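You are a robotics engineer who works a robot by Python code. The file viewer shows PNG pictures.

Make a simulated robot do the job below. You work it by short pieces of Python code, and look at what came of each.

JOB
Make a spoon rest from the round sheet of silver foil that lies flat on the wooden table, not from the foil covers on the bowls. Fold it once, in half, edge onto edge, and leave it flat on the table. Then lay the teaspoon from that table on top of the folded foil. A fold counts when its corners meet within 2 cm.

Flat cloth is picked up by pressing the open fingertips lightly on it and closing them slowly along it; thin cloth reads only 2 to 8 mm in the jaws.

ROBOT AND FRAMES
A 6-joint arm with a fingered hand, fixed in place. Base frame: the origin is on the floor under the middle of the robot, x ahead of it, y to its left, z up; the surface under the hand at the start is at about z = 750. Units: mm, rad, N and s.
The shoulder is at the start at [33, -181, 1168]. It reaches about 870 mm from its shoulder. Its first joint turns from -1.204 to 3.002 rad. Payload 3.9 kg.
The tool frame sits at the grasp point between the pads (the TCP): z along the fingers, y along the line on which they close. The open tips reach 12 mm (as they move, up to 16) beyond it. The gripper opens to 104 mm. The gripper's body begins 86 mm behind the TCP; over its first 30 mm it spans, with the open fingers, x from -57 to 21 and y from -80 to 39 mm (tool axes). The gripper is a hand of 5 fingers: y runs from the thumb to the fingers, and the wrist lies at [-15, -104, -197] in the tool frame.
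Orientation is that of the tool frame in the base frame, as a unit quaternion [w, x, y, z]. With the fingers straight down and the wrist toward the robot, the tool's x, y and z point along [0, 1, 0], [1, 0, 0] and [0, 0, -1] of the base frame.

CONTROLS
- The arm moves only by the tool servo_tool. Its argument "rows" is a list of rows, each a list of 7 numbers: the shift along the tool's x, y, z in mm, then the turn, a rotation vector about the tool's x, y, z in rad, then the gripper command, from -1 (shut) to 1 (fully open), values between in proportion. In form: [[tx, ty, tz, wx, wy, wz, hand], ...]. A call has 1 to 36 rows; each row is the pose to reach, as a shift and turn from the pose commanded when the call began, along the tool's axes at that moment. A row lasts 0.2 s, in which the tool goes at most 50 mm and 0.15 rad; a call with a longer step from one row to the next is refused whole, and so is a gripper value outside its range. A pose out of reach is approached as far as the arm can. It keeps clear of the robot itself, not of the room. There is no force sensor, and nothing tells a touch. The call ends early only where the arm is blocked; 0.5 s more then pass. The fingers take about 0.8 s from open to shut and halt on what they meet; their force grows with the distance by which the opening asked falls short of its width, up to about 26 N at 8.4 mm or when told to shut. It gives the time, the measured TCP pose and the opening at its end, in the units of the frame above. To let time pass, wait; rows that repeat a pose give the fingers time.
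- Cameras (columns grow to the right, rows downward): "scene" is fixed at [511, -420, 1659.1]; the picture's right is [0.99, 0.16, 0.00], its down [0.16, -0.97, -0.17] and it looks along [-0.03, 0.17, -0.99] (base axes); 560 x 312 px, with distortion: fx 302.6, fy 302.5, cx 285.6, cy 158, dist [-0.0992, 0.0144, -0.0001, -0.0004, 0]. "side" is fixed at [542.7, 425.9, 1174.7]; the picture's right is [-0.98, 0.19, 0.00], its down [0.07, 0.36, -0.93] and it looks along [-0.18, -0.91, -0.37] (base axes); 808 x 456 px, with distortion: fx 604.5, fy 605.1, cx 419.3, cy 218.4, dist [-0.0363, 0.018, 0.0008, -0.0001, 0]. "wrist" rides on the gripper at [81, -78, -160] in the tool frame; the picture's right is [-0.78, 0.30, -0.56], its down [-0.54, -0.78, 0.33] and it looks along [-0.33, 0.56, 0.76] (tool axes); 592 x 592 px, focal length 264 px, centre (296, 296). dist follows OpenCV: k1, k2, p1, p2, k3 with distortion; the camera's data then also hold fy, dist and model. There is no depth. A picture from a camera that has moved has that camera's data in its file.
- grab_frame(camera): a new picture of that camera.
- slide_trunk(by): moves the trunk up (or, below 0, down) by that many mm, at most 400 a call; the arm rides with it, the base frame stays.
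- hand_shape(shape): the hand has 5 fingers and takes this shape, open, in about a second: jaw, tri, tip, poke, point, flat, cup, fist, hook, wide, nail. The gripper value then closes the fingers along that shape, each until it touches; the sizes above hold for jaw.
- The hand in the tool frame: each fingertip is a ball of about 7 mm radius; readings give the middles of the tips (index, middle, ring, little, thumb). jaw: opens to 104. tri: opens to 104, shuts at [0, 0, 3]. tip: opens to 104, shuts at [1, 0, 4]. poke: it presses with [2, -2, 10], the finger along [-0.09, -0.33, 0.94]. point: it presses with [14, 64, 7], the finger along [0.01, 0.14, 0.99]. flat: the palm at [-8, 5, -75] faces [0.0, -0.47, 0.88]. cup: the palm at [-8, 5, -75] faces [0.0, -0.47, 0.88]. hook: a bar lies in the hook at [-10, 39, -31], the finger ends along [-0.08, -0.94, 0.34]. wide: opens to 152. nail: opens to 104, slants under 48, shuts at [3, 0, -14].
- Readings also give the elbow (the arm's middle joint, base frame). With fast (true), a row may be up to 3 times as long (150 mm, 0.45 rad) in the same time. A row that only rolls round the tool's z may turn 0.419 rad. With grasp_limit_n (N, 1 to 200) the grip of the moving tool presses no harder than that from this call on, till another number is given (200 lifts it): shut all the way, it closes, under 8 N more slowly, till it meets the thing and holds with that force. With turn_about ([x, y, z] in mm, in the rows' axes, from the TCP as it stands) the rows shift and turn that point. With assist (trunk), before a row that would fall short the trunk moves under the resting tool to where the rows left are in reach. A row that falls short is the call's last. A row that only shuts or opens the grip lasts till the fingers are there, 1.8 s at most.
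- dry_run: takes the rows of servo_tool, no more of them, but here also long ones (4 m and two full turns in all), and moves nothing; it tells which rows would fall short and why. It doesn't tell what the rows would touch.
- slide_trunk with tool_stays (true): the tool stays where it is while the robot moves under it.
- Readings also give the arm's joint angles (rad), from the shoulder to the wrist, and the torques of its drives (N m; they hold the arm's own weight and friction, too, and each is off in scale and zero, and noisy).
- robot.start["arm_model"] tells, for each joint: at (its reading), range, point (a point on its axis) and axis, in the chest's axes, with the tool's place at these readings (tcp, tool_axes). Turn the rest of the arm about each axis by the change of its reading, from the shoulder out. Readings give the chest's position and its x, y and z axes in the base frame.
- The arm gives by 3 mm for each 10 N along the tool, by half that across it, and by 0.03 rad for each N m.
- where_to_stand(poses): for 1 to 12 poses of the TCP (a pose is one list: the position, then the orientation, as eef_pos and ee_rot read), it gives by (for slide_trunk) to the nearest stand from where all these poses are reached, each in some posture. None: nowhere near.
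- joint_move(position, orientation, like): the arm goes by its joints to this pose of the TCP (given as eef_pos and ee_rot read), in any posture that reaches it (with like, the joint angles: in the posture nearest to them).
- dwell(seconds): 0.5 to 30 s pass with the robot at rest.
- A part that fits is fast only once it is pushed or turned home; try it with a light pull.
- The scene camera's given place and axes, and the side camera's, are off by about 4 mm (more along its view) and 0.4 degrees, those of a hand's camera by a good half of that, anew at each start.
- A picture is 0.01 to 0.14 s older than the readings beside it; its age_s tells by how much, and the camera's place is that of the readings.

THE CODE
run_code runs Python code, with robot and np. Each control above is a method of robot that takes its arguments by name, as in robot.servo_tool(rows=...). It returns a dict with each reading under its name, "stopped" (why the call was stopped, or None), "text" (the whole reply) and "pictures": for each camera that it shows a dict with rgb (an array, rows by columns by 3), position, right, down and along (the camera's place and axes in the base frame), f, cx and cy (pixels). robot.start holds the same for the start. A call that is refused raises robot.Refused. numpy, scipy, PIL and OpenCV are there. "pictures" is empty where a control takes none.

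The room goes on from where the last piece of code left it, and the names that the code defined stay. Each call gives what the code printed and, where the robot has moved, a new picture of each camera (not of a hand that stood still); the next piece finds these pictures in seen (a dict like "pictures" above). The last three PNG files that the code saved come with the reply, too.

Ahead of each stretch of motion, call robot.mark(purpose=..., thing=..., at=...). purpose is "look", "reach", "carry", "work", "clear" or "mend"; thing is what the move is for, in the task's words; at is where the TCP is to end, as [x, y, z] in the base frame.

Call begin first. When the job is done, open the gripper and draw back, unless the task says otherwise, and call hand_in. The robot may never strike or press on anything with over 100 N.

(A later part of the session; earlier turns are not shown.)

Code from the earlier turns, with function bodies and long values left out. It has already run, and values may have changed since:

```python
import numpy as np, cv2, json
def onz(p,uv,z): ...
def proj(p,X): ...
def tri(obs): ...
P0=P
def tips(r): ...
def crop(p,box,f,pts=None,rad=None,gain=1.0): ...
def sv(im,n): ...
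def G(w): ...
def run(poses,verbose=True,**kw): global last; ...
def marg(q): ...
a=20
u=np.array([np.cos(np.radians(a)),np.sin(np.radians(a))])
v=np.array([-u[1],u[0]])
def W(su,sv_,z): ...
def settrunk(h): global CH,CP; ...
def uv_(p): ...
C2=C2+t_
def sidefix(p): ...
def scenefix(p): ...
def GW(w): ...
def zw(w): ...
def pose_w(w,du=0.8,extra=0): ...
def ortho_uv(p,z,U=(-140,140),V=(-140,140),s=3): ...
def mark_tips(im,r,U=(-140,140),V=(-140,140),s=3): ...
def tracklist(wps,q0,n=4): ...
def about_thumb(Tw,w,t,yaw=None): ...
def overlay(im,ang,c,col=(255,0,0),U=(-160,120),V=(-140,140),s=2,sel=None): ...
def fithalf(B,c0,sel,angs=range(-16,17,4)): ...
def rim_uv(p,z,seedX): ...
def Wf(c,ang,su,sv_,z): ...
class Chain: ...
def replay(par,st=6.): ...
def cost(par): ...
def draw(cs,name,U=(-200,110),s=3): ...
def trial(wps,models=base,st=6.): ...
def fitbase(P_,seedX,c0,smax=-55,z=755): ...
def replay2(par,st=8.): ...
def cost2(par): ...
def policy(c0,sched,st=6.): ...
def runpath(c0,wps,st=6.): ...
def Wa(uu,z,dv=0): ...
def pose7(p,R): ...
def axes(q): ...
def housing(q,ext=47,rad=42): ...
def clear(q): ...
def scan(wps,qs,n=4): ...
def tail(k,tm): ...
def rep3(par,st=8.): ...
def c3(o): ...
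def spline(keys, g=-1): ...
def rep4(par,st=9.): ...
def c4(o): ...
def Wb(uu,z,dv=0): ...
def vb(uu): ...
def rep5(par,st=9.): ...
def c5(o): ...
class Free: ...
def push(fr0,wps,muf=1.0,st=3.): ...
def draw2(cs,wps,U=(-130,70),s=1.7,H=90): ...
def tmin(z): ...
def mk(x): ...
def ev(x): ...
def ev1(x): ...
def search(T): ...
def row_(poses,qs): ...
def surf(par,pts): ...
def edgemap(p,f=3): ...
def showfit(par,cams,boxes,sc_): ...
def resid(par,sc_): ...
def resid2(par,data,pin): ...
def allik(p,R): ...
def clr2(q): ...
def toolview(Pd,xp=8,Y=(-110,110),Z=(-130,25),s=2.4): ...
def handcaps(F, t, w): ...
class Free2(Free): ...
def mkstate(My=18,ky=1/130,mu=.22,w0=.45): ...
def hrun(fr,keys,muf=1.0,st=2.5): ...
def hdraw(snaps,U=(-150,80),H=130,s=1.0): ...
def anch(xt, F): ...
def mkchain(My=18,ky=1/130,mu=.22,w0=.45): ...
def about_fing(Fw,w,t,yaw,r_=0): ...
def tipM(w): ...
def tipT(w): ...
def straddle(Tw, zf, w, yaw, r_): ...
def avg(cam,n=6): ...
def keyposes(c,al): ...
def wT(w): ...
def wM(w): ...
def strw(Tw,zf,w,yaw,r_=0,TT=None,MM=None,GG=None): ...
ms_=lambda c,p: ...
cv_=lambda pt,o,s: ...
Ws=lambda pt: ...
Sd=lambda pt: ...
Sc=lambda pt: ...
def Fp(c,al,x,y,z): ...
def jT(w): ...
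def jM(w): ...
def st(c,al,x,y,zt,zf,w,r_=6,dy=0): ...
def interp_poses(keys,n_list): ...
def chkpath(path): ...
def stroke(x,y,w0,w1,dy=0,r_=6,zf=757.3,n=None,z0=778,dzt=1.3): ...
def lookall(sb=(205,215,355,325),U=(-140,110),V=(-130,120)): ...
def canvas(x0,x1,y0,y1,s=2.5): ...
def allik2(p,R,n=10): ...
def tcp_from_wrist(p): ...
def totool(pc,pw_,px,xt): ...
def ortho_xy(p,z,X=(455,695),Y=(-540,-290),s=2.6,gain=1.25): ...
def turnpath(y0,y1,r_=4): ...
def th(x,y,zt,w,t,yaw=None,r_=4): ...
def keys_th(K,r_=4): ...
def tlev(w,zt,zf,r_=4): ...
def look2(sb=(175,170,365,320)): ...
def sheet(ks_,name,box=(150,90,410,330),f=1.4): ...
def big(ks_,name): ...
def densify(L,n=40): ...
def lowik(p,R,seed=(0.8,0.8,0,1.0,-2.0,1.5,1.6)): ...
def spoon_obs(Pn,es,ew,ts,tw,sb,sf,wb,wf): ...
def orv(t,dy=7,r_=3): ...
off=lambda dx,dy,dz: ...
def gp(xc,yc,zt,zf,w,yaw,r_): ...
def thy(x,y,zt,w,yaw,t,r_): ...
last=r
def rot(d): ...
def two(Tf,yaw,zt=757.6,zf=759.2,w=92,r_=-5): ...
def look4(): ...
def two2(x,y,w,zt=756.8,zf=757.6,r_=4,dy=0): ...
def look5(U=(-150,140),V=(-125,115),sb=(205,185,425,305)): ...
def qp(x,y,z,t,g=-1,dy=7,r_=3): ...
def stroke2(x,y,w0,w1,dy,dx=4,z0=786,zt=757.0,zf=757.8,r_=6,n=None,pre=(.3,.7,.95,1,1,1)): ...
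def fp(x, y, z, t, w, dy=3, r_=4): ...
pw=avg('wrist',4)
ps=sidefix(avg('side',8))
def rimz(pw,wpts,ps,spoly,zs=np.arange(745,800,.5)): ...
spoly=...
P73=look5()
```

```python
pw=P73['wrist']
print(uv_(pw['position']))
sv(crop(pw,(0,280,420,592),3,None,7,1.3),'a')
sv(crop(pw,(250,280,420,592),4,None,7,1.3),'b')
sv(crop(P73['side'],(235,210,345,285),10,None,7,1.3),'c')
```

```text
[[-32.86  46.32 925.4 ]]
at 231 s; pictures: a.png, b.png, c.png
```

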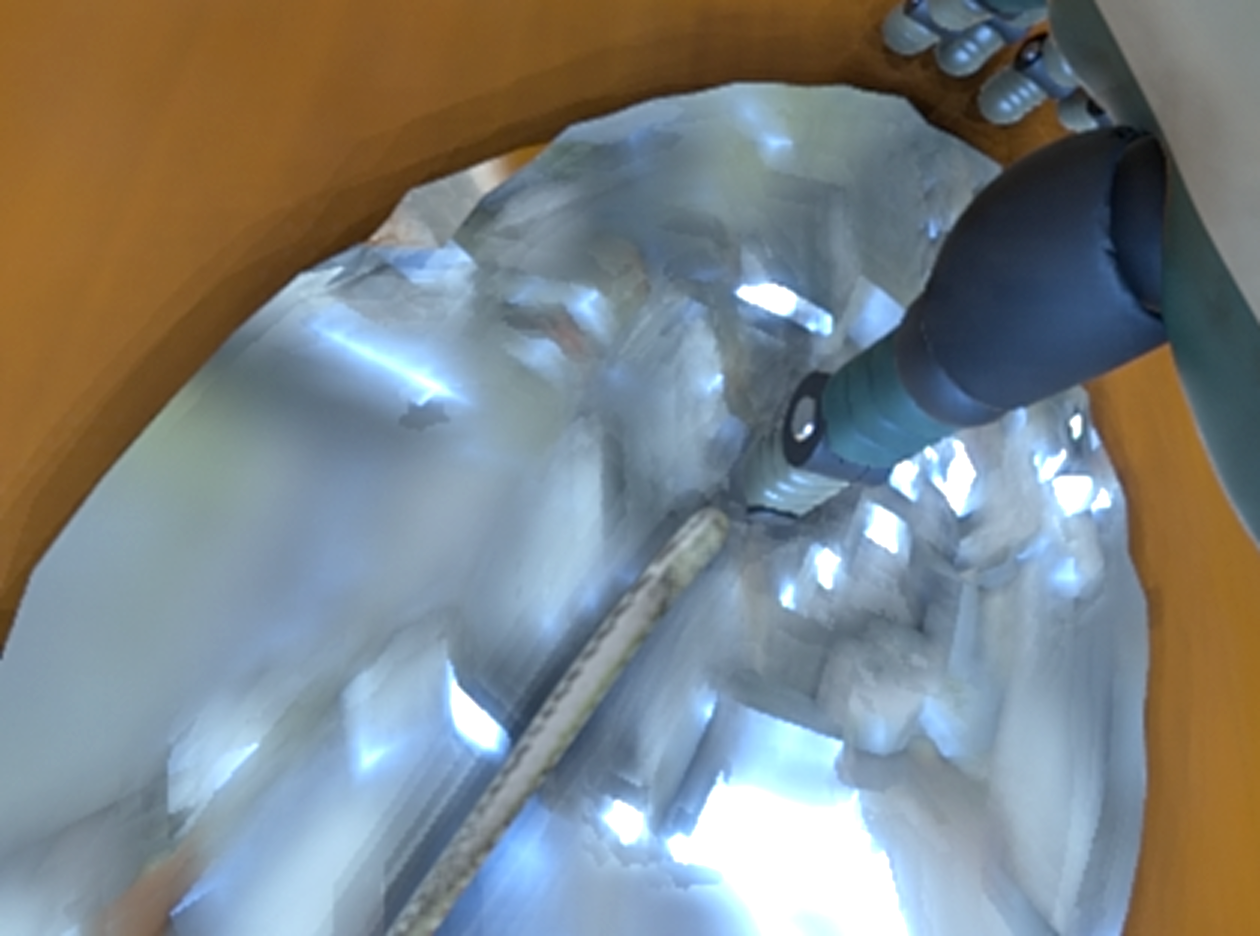

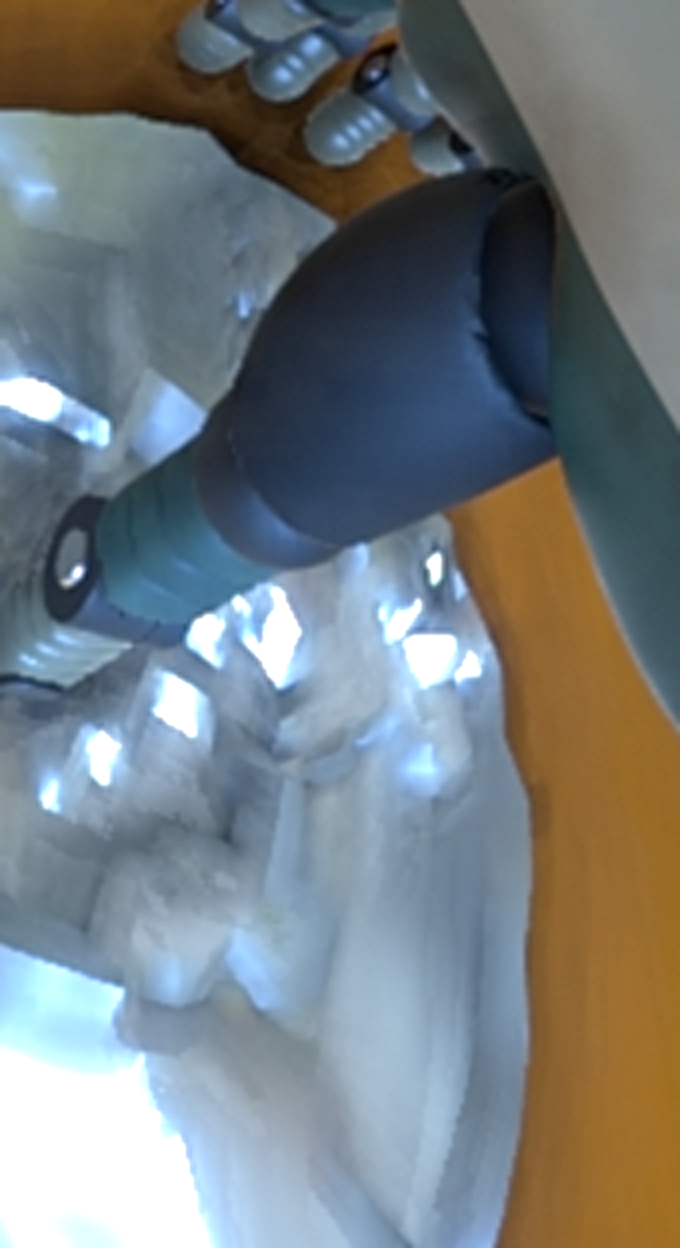

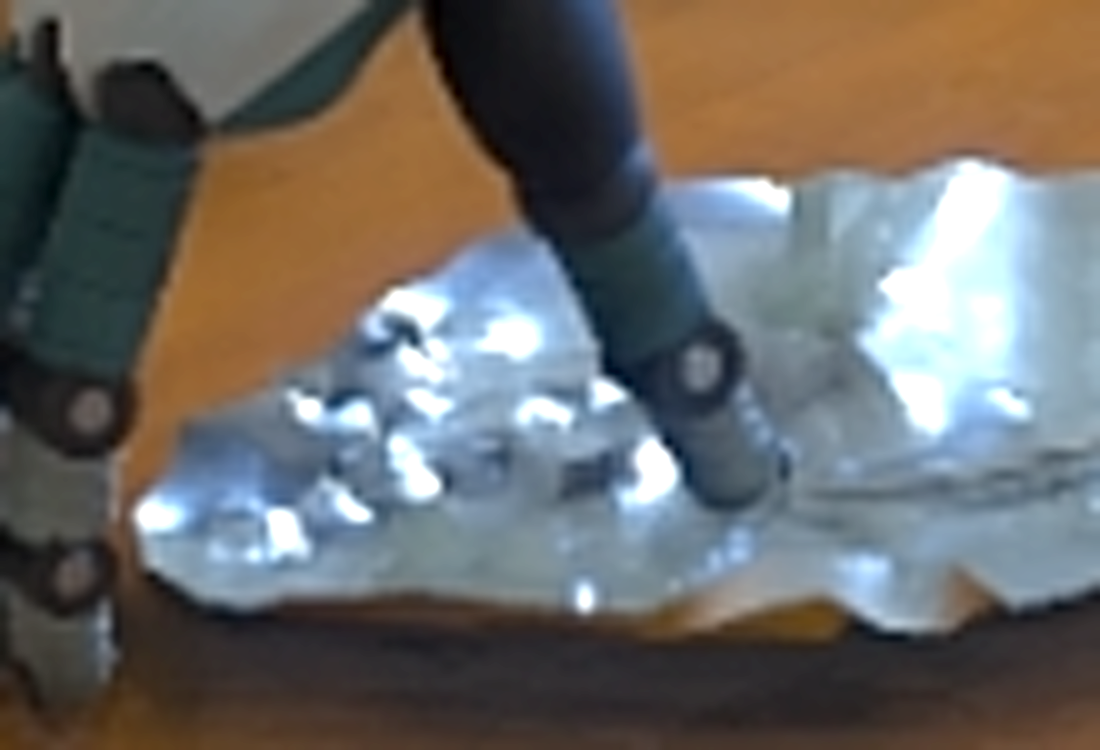

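```python
names=sorted([n for n in globals() if n[0]=='P' and n[1:].isdigit() and isinstance(globals()[n],dict)],key=lambda s:int(s[1:]))
print(names)
ims=[]
for n in names[-12:]:
    P=globals()[n]
    if 'scene' in P:
        im=ortho_uv(scenefix(P['scene']),760,(-150,140),(-135,115),1.3).copy()
        cv2.putText(im,n,(5,310),0,.7,(255,255,255),2);ims.append(im)
while len(ims)%4: ims.append(ims[0]*0)
sv(np.vstack([np.hstack(ims[i:i+4]) for i in range(0,len(ims),4)]),'a')
ims=[]
for n in names[-12:]:
    P=globals()[n]
    if 'wrist' in P:
        im=ortho_uv(P['wrist'],758,(-150,140),(-135,115),1.3).copy()
        cv2.putText(im,n,(5,310),0,.7,(255,255,255),2);ims.append(im)
while len(ims)%4: ims.append(ims[0]*0)
sv(np.vstack([np.hstack(ims[i:i+4]) for i in range(0,len(ims),4)]),'b')
ims=[]
for n in names[-12:]:
    P=globals()[n]
    if 'side' in P:
        im=crop(P['side'],(215,185,425,305),2,None,7,1.5).copy()
        cv2.putText(im,n,(5,230),0,.7,(255,255,255),2);ims.append(im)
while len(ims)%4: ims.append(ims[0]*0)
sv(np.vstack([np.hstack(ims[i:i+4]) for i in range(0,len(ims),4)]),'c')
```

```text
['P0', 'P1', 'P2', 'P3', 'P4', 'P5', 'P6', 'P7', 'P8', 'P9', 'P10', 'P11', 'P12', 'P13', 'P14', 'P15', 'P16', 'P17', 'P18', 'P19', 'P20', 'P21', 'P22', 'P23', 'P24', 'P25', 'P26', 'P27', 'P28', 'P29', 'P30', 'P31', 'P32', 'P33', 'P34', 'P35', 'P36', 'P37', 'P38', 'P39', 'P40', 'P41', 'P42', 'P43', 'P44', 'P45', 'P46', 'P47', 'P48', 'P49', 'P50', 'P51', 'P52', 'P53', 'P54', 'P55', 'P56', 'P57', 'P58', 'P59', 'P60', 'P61', 'P62', 'P63', 'P64', 'P65', 'P66', 'P67', 'P68', 'P69', 'P70', 'P71', 'P72', 'P73']
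at 231 s; pictures: a.png, b.png, c.png
```

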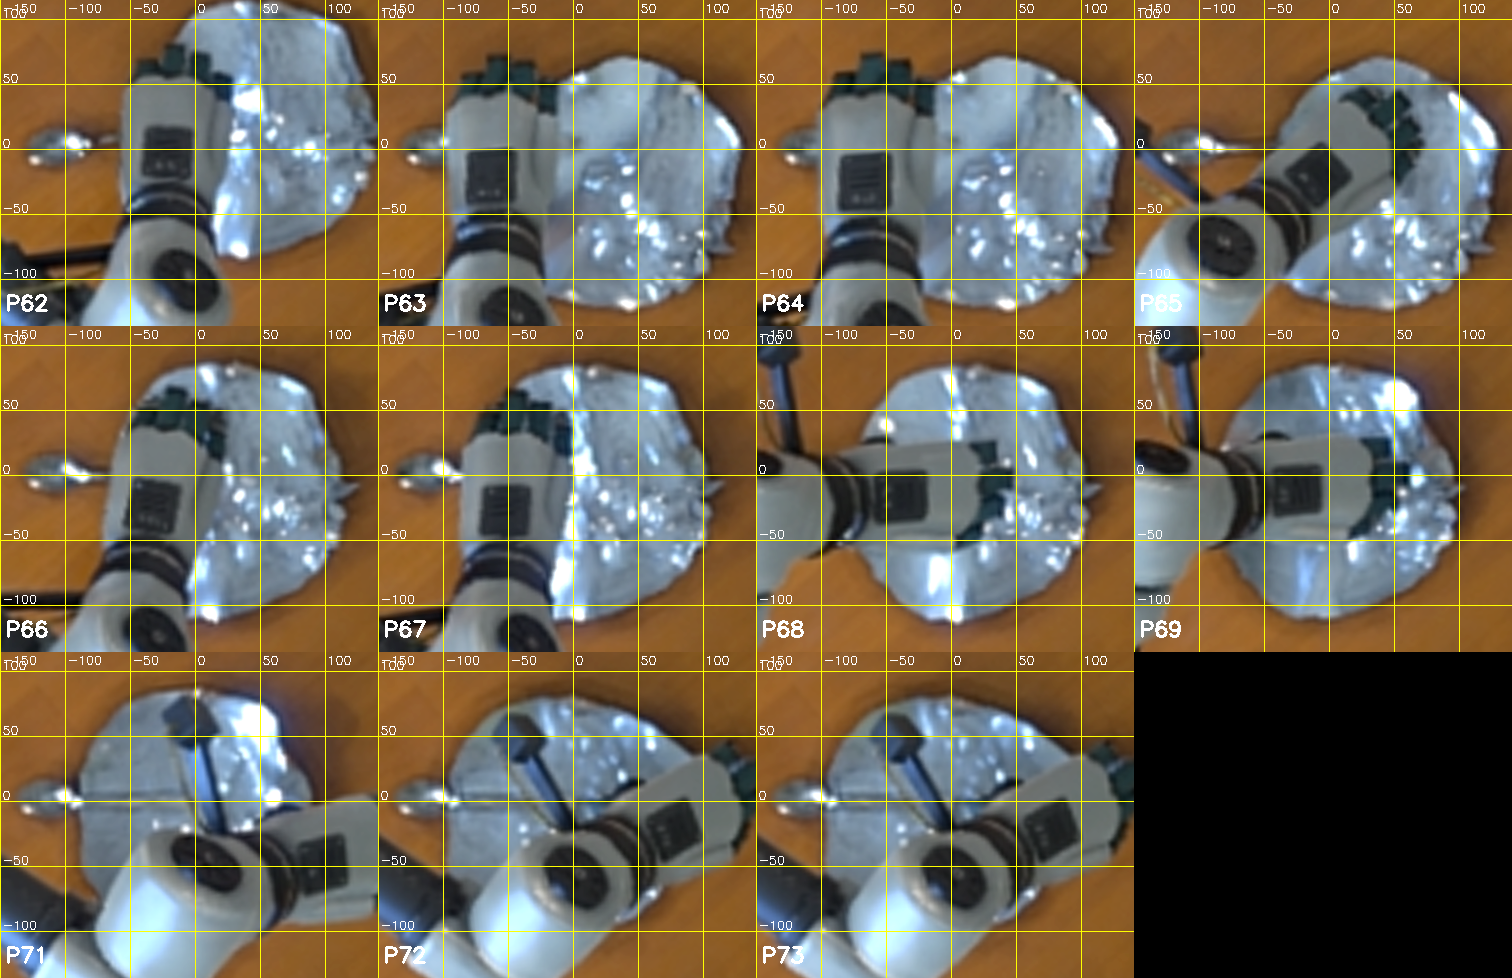

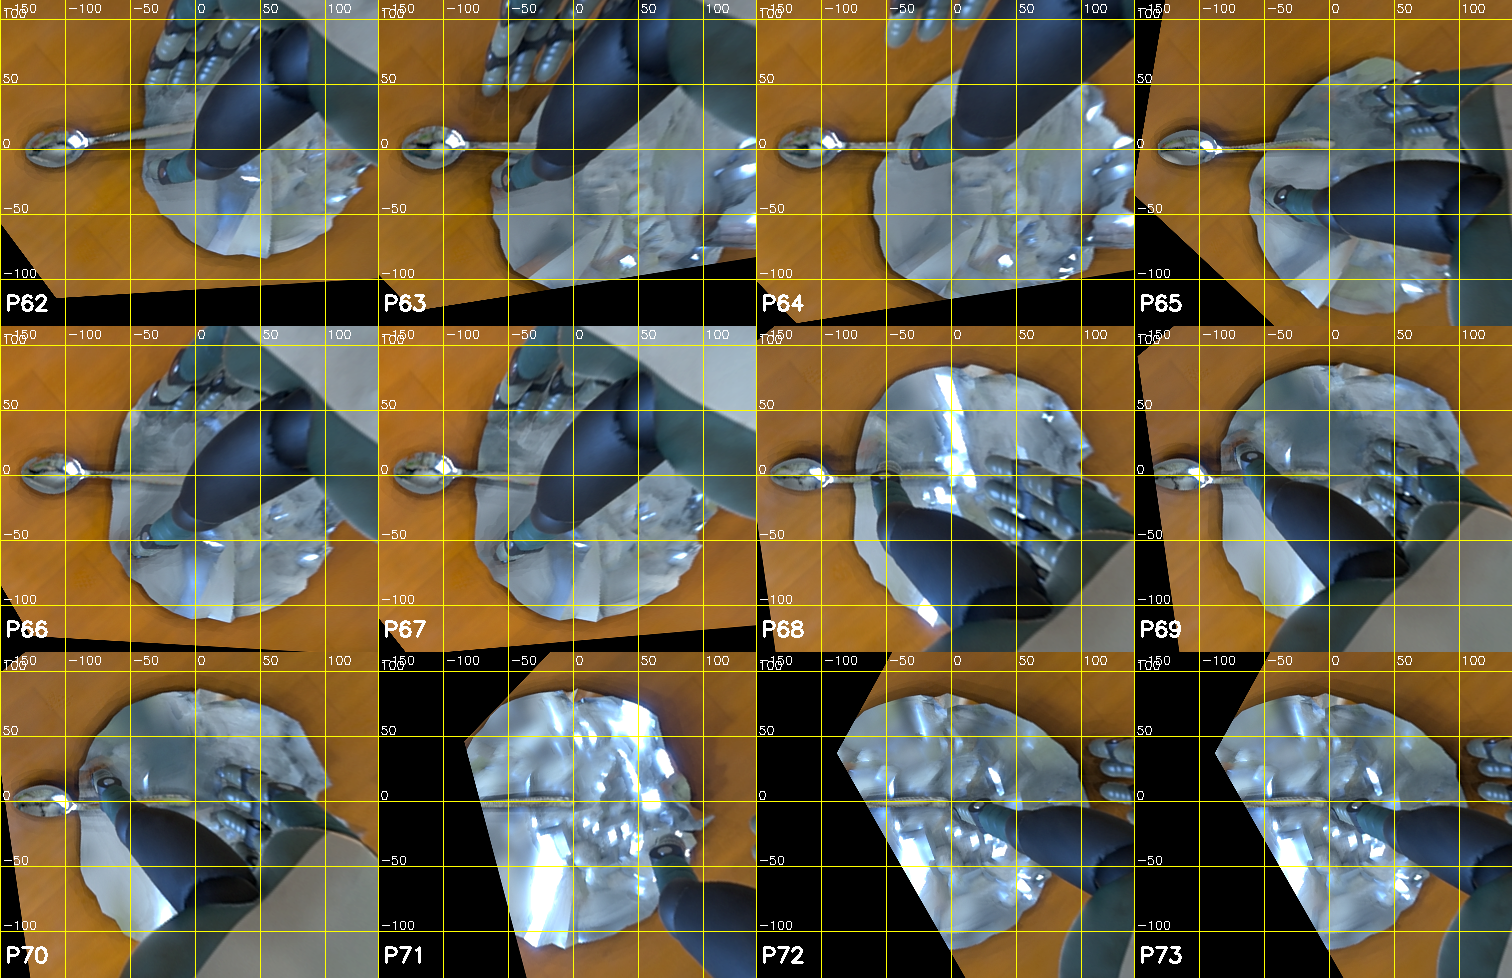

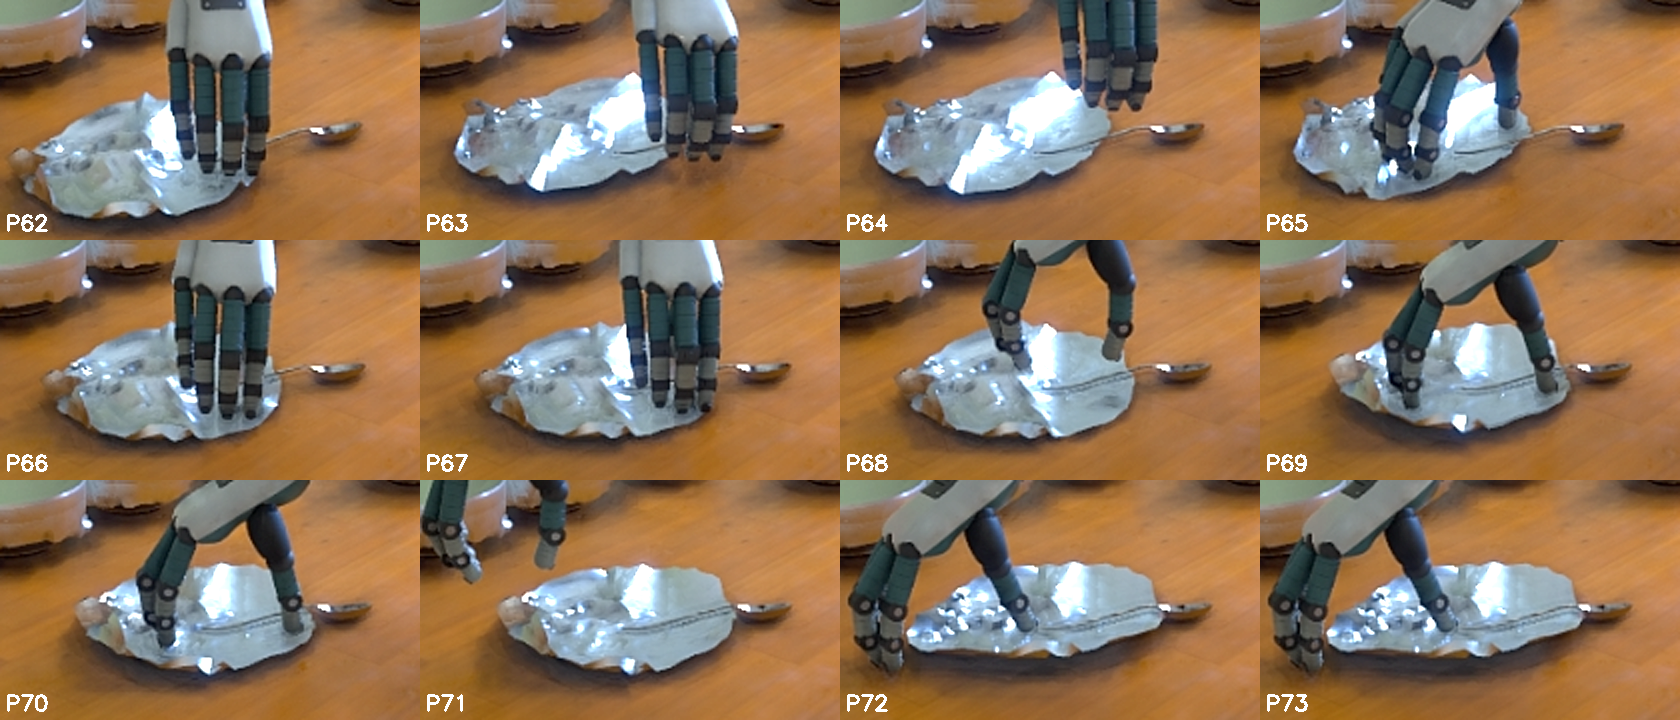

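```python
def outline(p,z,U=(-260,260),V=(-260,260),s=2):
    us=np.arange(U[0],U[1],1/s);vs=np.arange(V[1],V[0],-1/s);A,B=np.meshgrid(us,vs)
    X=C2[0]+A*u[0]+B*v[0];Y=C2[1]+A*u[1]+B*v[1]
    q=proj(p,np.c_[X.ravel(),Y.ravel(),np.full(X.size,z)]).astype(np.float32)
    return cv2.remap(p['rgb'],q[:,0].reshape(X.shape),q[:,1].reshape(X.shape),cv2.INTER_CUBIC)
sv(ortho_uv(scenefix(P0['scene']),751,(-260,260),(-260,260),2),'a')
ims=[]
for n in ['P66','P68','P69','P73']:
    im=ortho_uv(scenefix(globals()[n]['scene']),765,(-150,140),(-135,115),2.4).copy();ims.append(im)
sv(np.vstack([np.hstack(ims[:2]),np.hstack(ims[2:])]),'b')
```

```text
at 231 s; pictures: a.png, b.png
```

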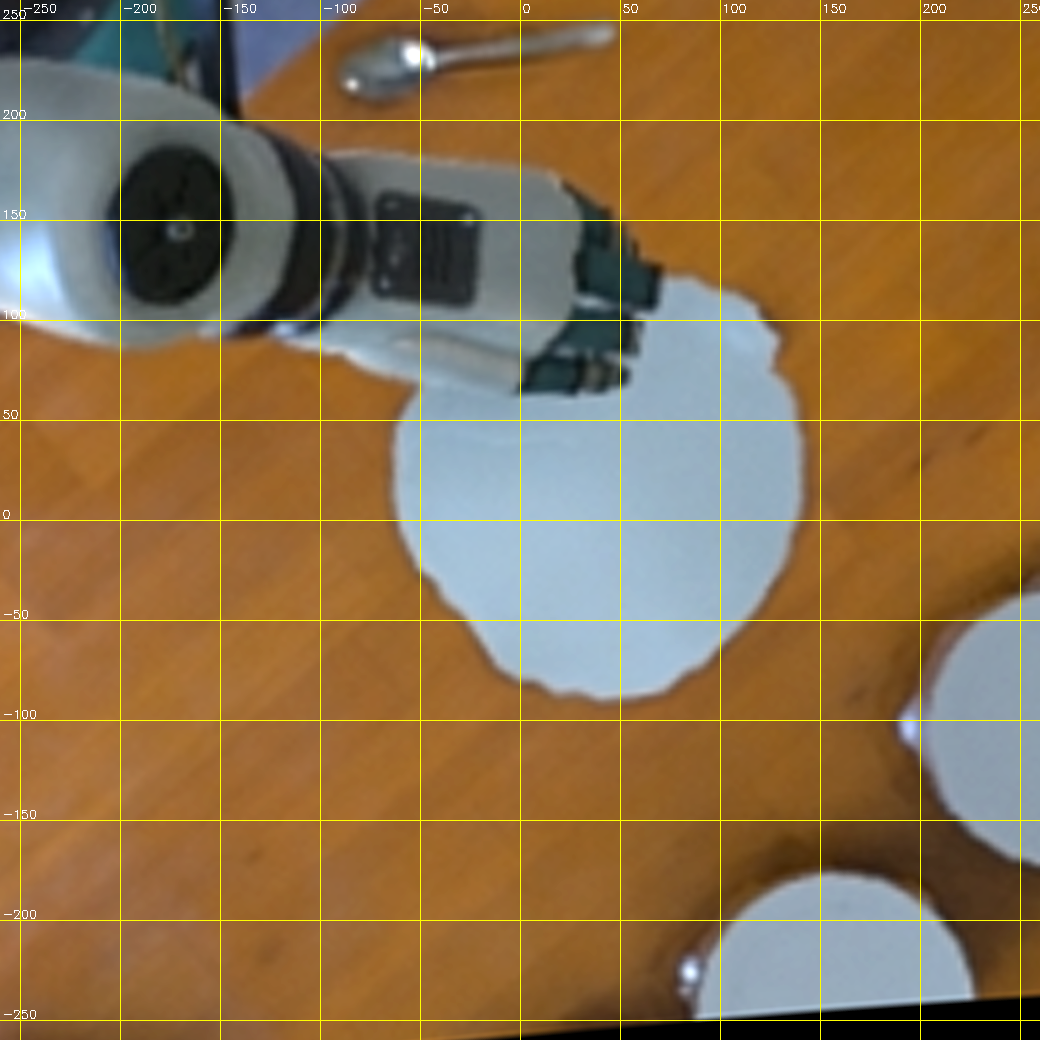

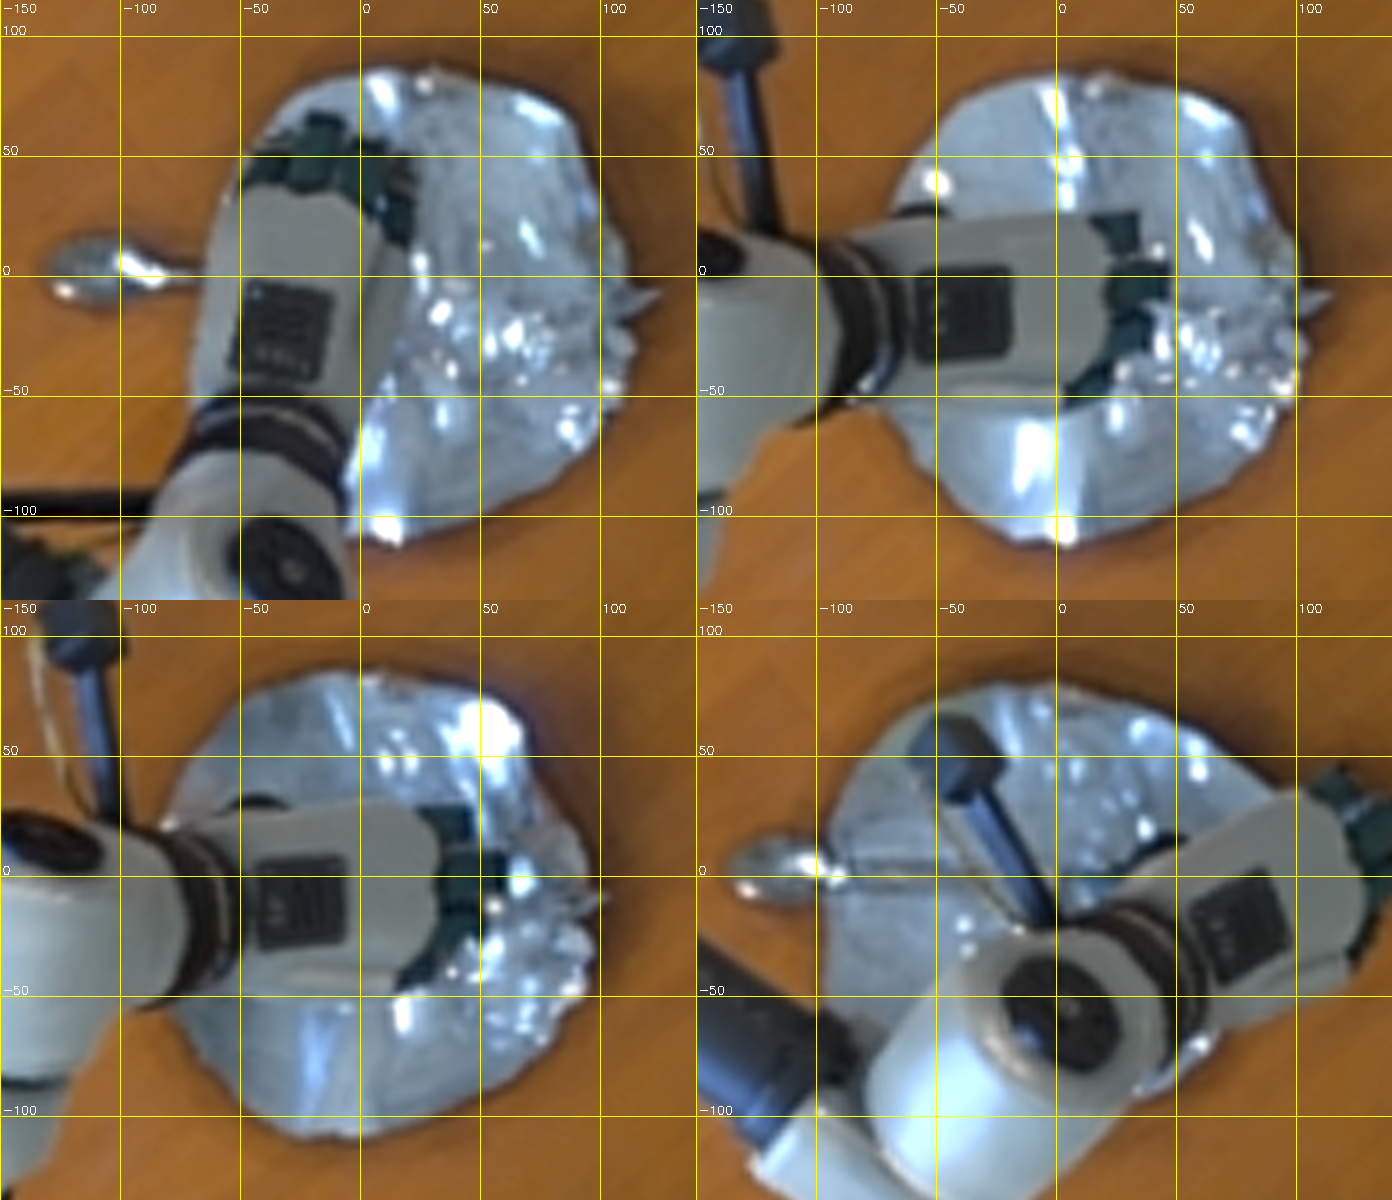

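```python
path=stroke2(66,-12,41,55,3,z0=782,zt=757.2,zf=758.2,r_=5)[:6]
for p,R,g in path:
    w=(g+1)/2*152;print(np.round(uv_(p+R.apply(wT(w)))[0]),np.round(uv_(p+R.apply(wM(w)))[0]),round(w))
if chkpath(path):
    robot.mark(purpose='reach',thing='back rim of the foil',at=path[-1][0].tolist())
    run(path[:3],verbose=False,grasp_limit_n=200)
    r=run(path[3:],grasp_limit_n=1)
    print(np.round(uv_(tips(r)),1))
    P74=look5()
```

```text
[ 53.   2. 765.] [106.   5. 765.] 37
[ 62.  -6. 773.] [115. -10. 774.] 37
[ 68. -11. 778.] [120. -19. 779.] 37
[ 67. -12. 768.] [123. -21. 770.] 41
[ 67. -12. 759.] [123. -21. 761.] 41
[ 67. -12. 754.] [123. -21. 756.] 41
6 step 17 0.127 clear [131.0, 138.0, 123.0] every row is in reach
t 233.5 stopped None pos [ 632.3 -459.1  764.1] err [-1.62 -0.97  5.18] roterr(deg) [0.13 0.33 0.17] w 39.9
 tips tool [[4.9, 26.9, 4.6], [-11.9, 28.1, 4.1], [-28.6, 27.6, -0.6], [-43.2, 29.6, -11.6], [0.2, -29.1, 3.2]]
 tips world [[658.5, -450.5, 761.4], [661.8, -467.0, 760.5], [663.3, -484.0, 763.6], [666.7, -499.2, 773.3], [603.6, -462.2, 759.4]]
 q [0.866, 0.663, 0.0, 0.623, -2.124, 1.021, 2.342] tau [13.68, 6.06, -0.31, 5.02, 0.84, -0.42, -0.18]
[[120.   -5.3 761.4]
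 [122.2 -22.  760.5]
 [122.5 -39.1 763.6]
 [124.8 -54.5 773.3]
 [ 64.4 -13.2 759.4]]
at 234 s; pictures: scene, wrist, side, a.png, b.png
```

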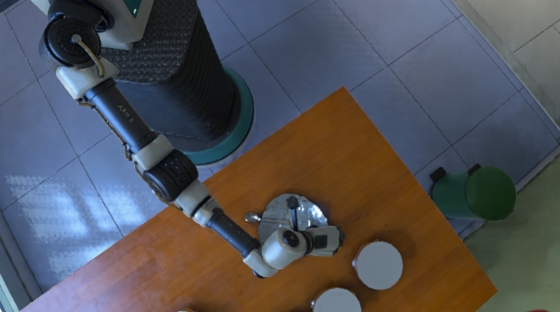

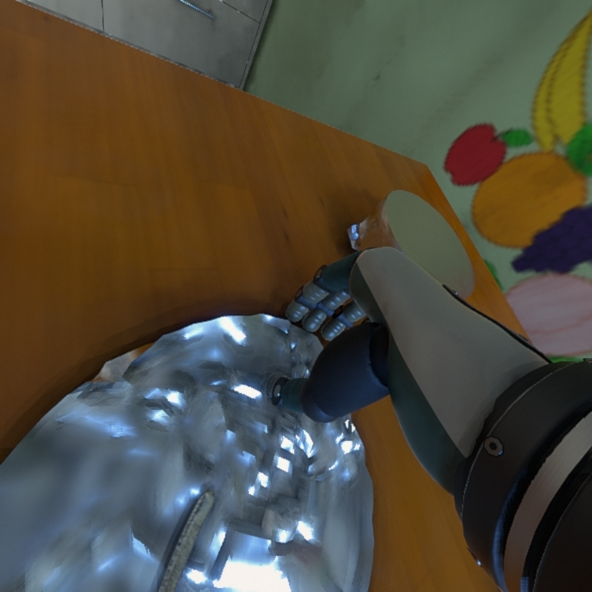

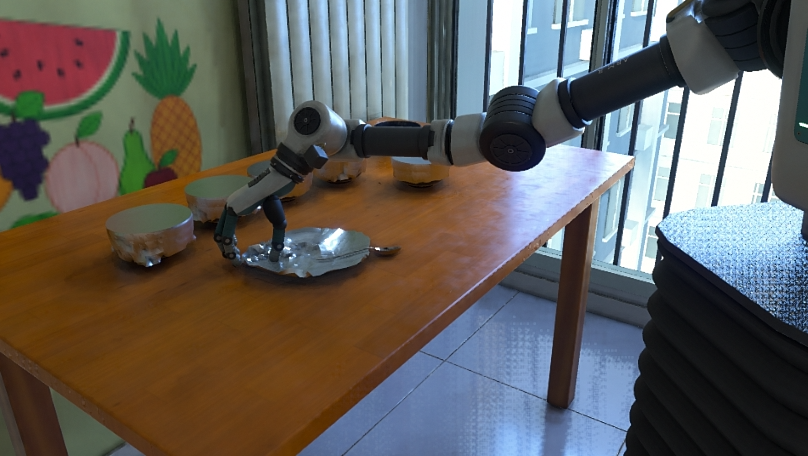

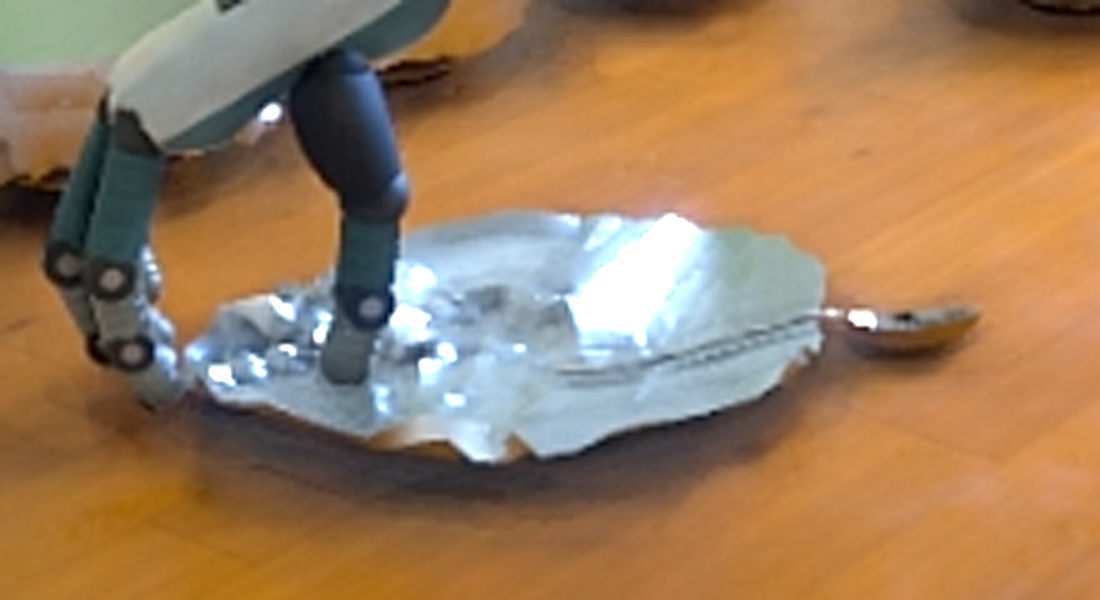

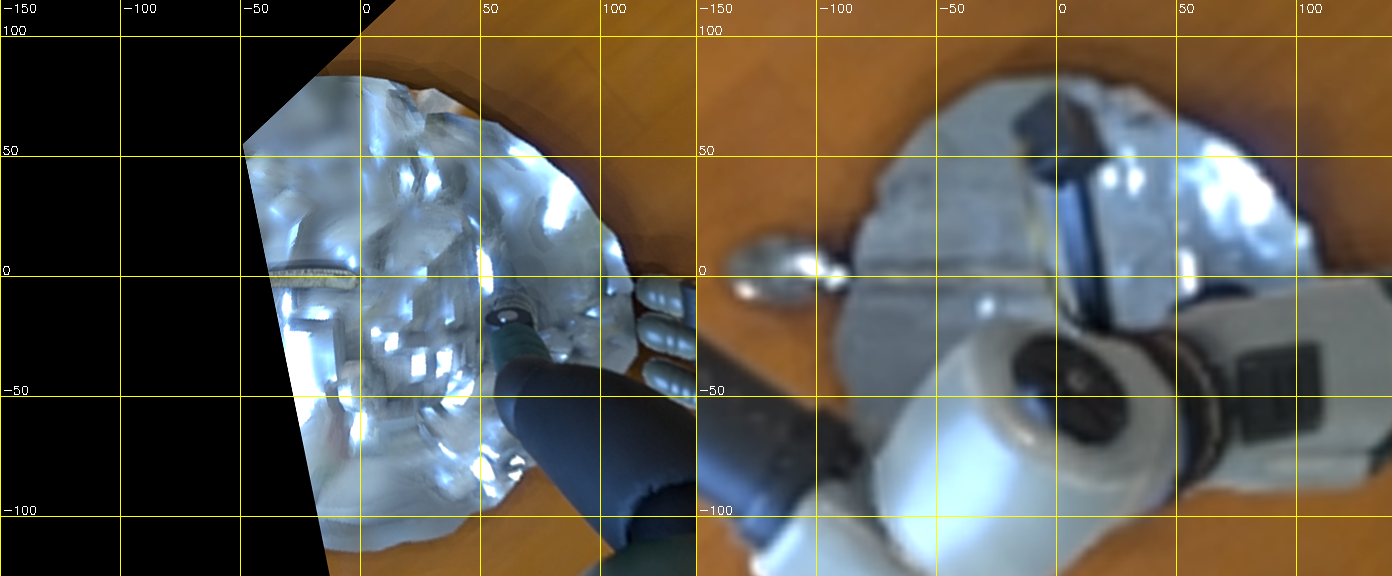

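```python
pw=P74['wrist'];ps=P74['side']
print(uv_(pw['position']))
T=tips(last)
sv(crop(pw,(220,280,400,440),7,T,7,1.3),'a')
sv(crop(sidefix(ps),(215,225,305,285),13,T,7,1.7),'b')
```

```text
[[  2.5   48.76 924.6 ]]
at 234 s; pictures: a.png, b.png
```

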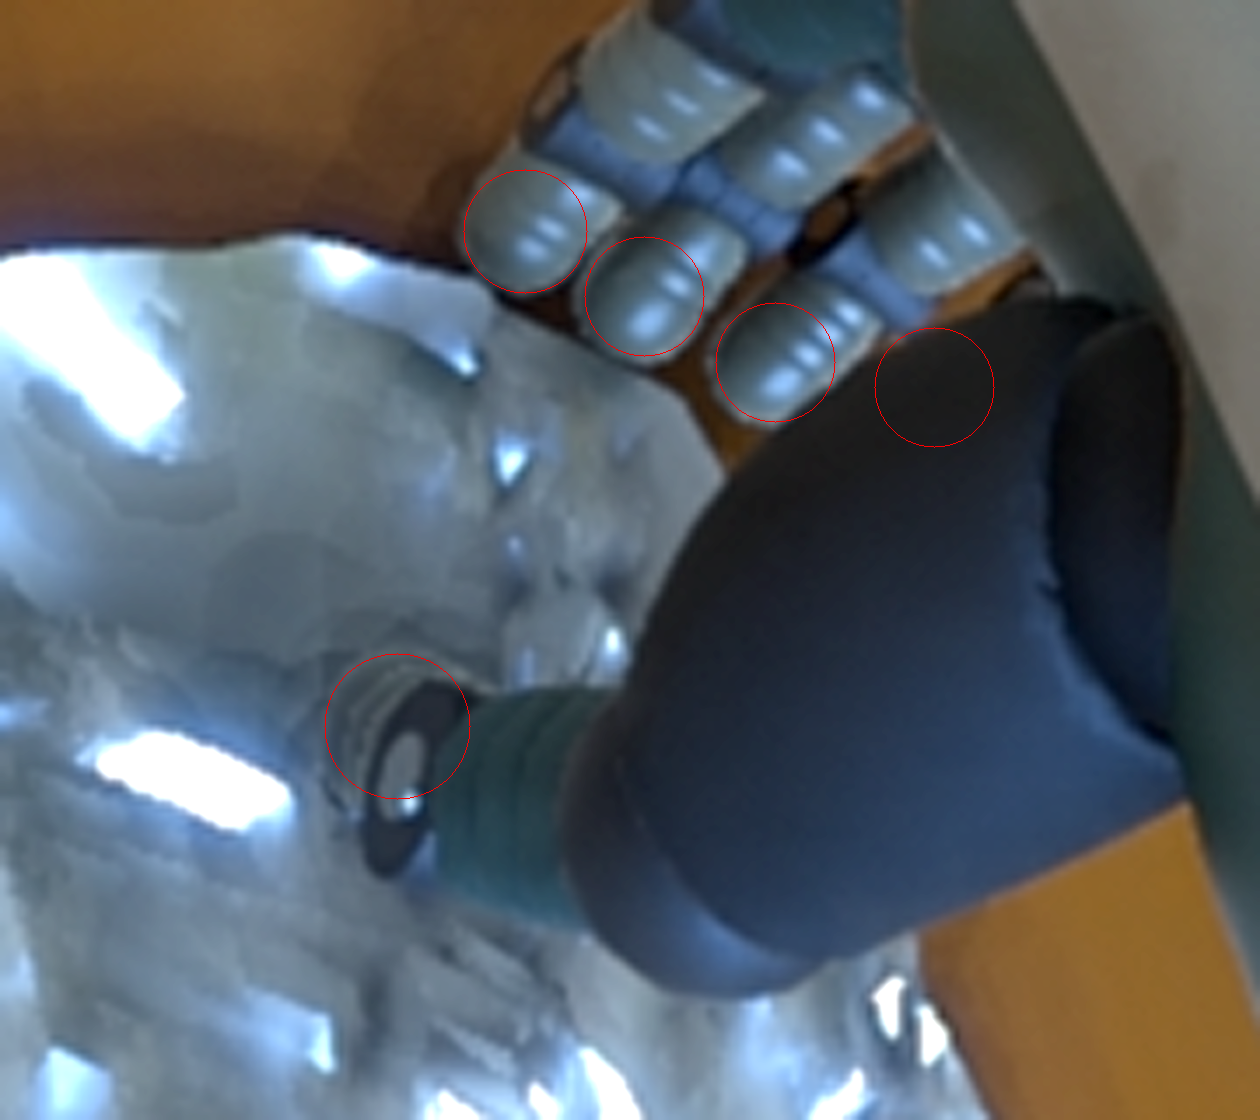

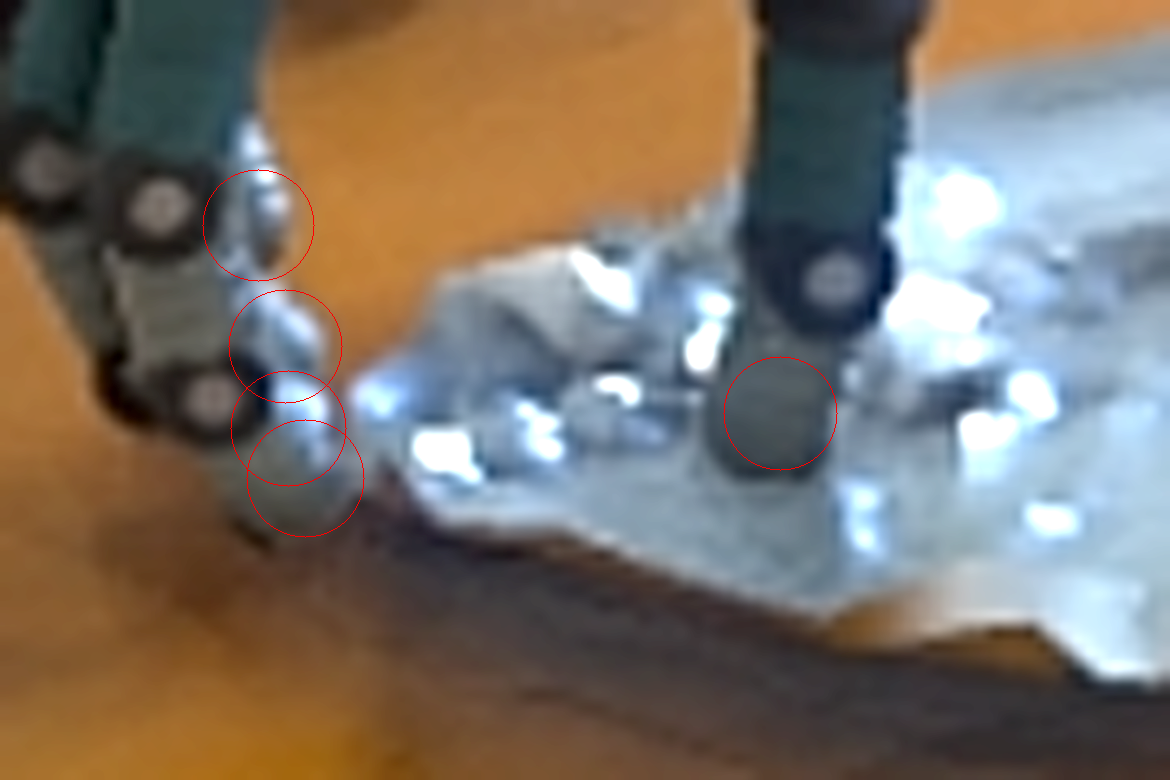

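```python
psf=sidefix(ps)
wp=lambda x,y:(220+x/7-.5,280+y/7-.5); sp=lambda x,y:(215+x/13-.5,225+y/13-.5)
poly=[sp(*q) for q in [(820,615),(690,580),(560,535),(440,525),(400,465),(355,420),(350,385),(410,350),(440,280),(560,245),(680,215),(740,180),(900,100),(1100,400)]]
rimz(pw,[wp(*q) for q in [(0,252),(150,250),(300,238),(400,260),(485,285),(580,345),(680,400),(725,470)]],psf,poly)
for w_,s_ in [((300,238),(440,525)),((485,285),(355,420)),((680,400),(350,385)),((680,400),(440,280))]:
    X,e=tri([(pw,[wp(*w_)]),(psf,[sp(*s_)])]);print(np.round(uv_(X)[0],1),e)
```

```text
[[81.0, 43.0, 768.0, 'in']] 14.1
[[90.0, 31.0, 767.0, 'in']] 12.4
[[102.0, 18.0, 764.0, 'in']] 10.4
[[107.0, 7.0, 763.0, 'in'], [85.0, 16.0, 798.0, 'out']] 7.2
[[110.0, -3.0, 764.0, 'in'], [90.0, 7.0, 792.0, 'out']] 4.6
[[112.0, -17.0, 760.0, 'in'], [95.0, -7.0, 786.0, 'out']] 3.2
[[115.0, -32.0, 757.0, 'in'], [110.0, -29.0, 764.0, 'out'], [105.0, -25.0, 772.0, 'in'], [101.0, -22.0, 778.0, 'out']] 1.1
[[115.0, -44.0, 750.0, 'in'], [99.0, -31.0, 774.0, 'out']] 2.0
[103.4  17.3 763.3] [1.0, 1.0]
[110.9  -2.9 767. ] [3.1, 3.1]
[114.2 -31.2 760.2] [1.0, 1.0]
[102.3 -22.8 777. ] [0.5, 0.5]
at 234 s; pictures: none, as the robot has not moved
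```

```python
path=[two2(66,-12,41,757.2,755.4,6,3)]+[two2(66,-12,w_,757.4,755.4,6,3) for w_ in (37.5,34,30.5,27)]
for p,R,g in path:
    w=(g+1)/2*152;print(np.round(uv_(p+R.apply(wT(w)))[0],1),np.round(uv_(p+R.apply(wM(w)))[0],1),round(w))
def lookr():
    Pn={c:avg(c,3) for c in ('side','wrist','scene')};T=tips(last)
    sv(crop(Pn['wrist'],(190,260,410,460),5,T,7,1.3),'a')
    sv(crop(sidefix(Pn['side']),(215,205,405,295),6,T,7,1.7),'b');return Pn
if chkpath(path):
    robot.mark(purpose='reach',thing='back rim of the foil',at=path[-1][0].tolist())
    r=run(path,grasp_limit_n=2)
    print(np.round(uv_(tips(r)),1))
    P75=lookr()
```

```text
[ 67.3 -12.1 754.3] [123.2 -20.5 753. ] 41
[ 67.3 -12.1 754.5] [119.7 -20.7 753. ] 38
[ 67.3 -12.1 754.5] [116.2 -20.9 753. ] 34
[ 67.3 -12.1 754.5] [112.7 -21.  753. ] 31
[ 67.3 -12.1 754.5] [109.2 -21.2 753. ] 27
5 step 2 0.05 clear [127.0, 128.0, 128.0] every row is in reach
t 235.0 stopped None pos [ 628.7 -461.   762. ] err [ 1.55 -1.99  4.29] roterr(deg) [ 0.24 -0.43  0.25] w 37.6
 tips tool [[6.6, 24.3, 3.8], [-10.9, 27.9, 3.3], [-27.6, 20.8, -0.3], [-42.6, 22.9, -12.5], [0.0, -23.8, 1.8]]
 tips world [[652.0, -451.0, 759.4], [657.8, -467.9, 758.1], [652.8, -485.6, 759.7], [656.8, -501.5, 770.3], [605.1, -463.8, 759.7]]
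 q [0.885, 0.665, 0.0, 0.595, -2.143, 1.054, 2.347] tau [11.97, 7.77, -0.29, 3.55, 0.4, 0.08, -0.13]
[[113.5  -5.4 759.4]
 [118.1 -22.6 758.1]
 [111.9 -40.  759.7]
 [114.7 -56.1 770.3]
 [ 65.8 -14.9 759.7]]
at 235 s; pictures: scene, wrist, side, a.png, b.png
```

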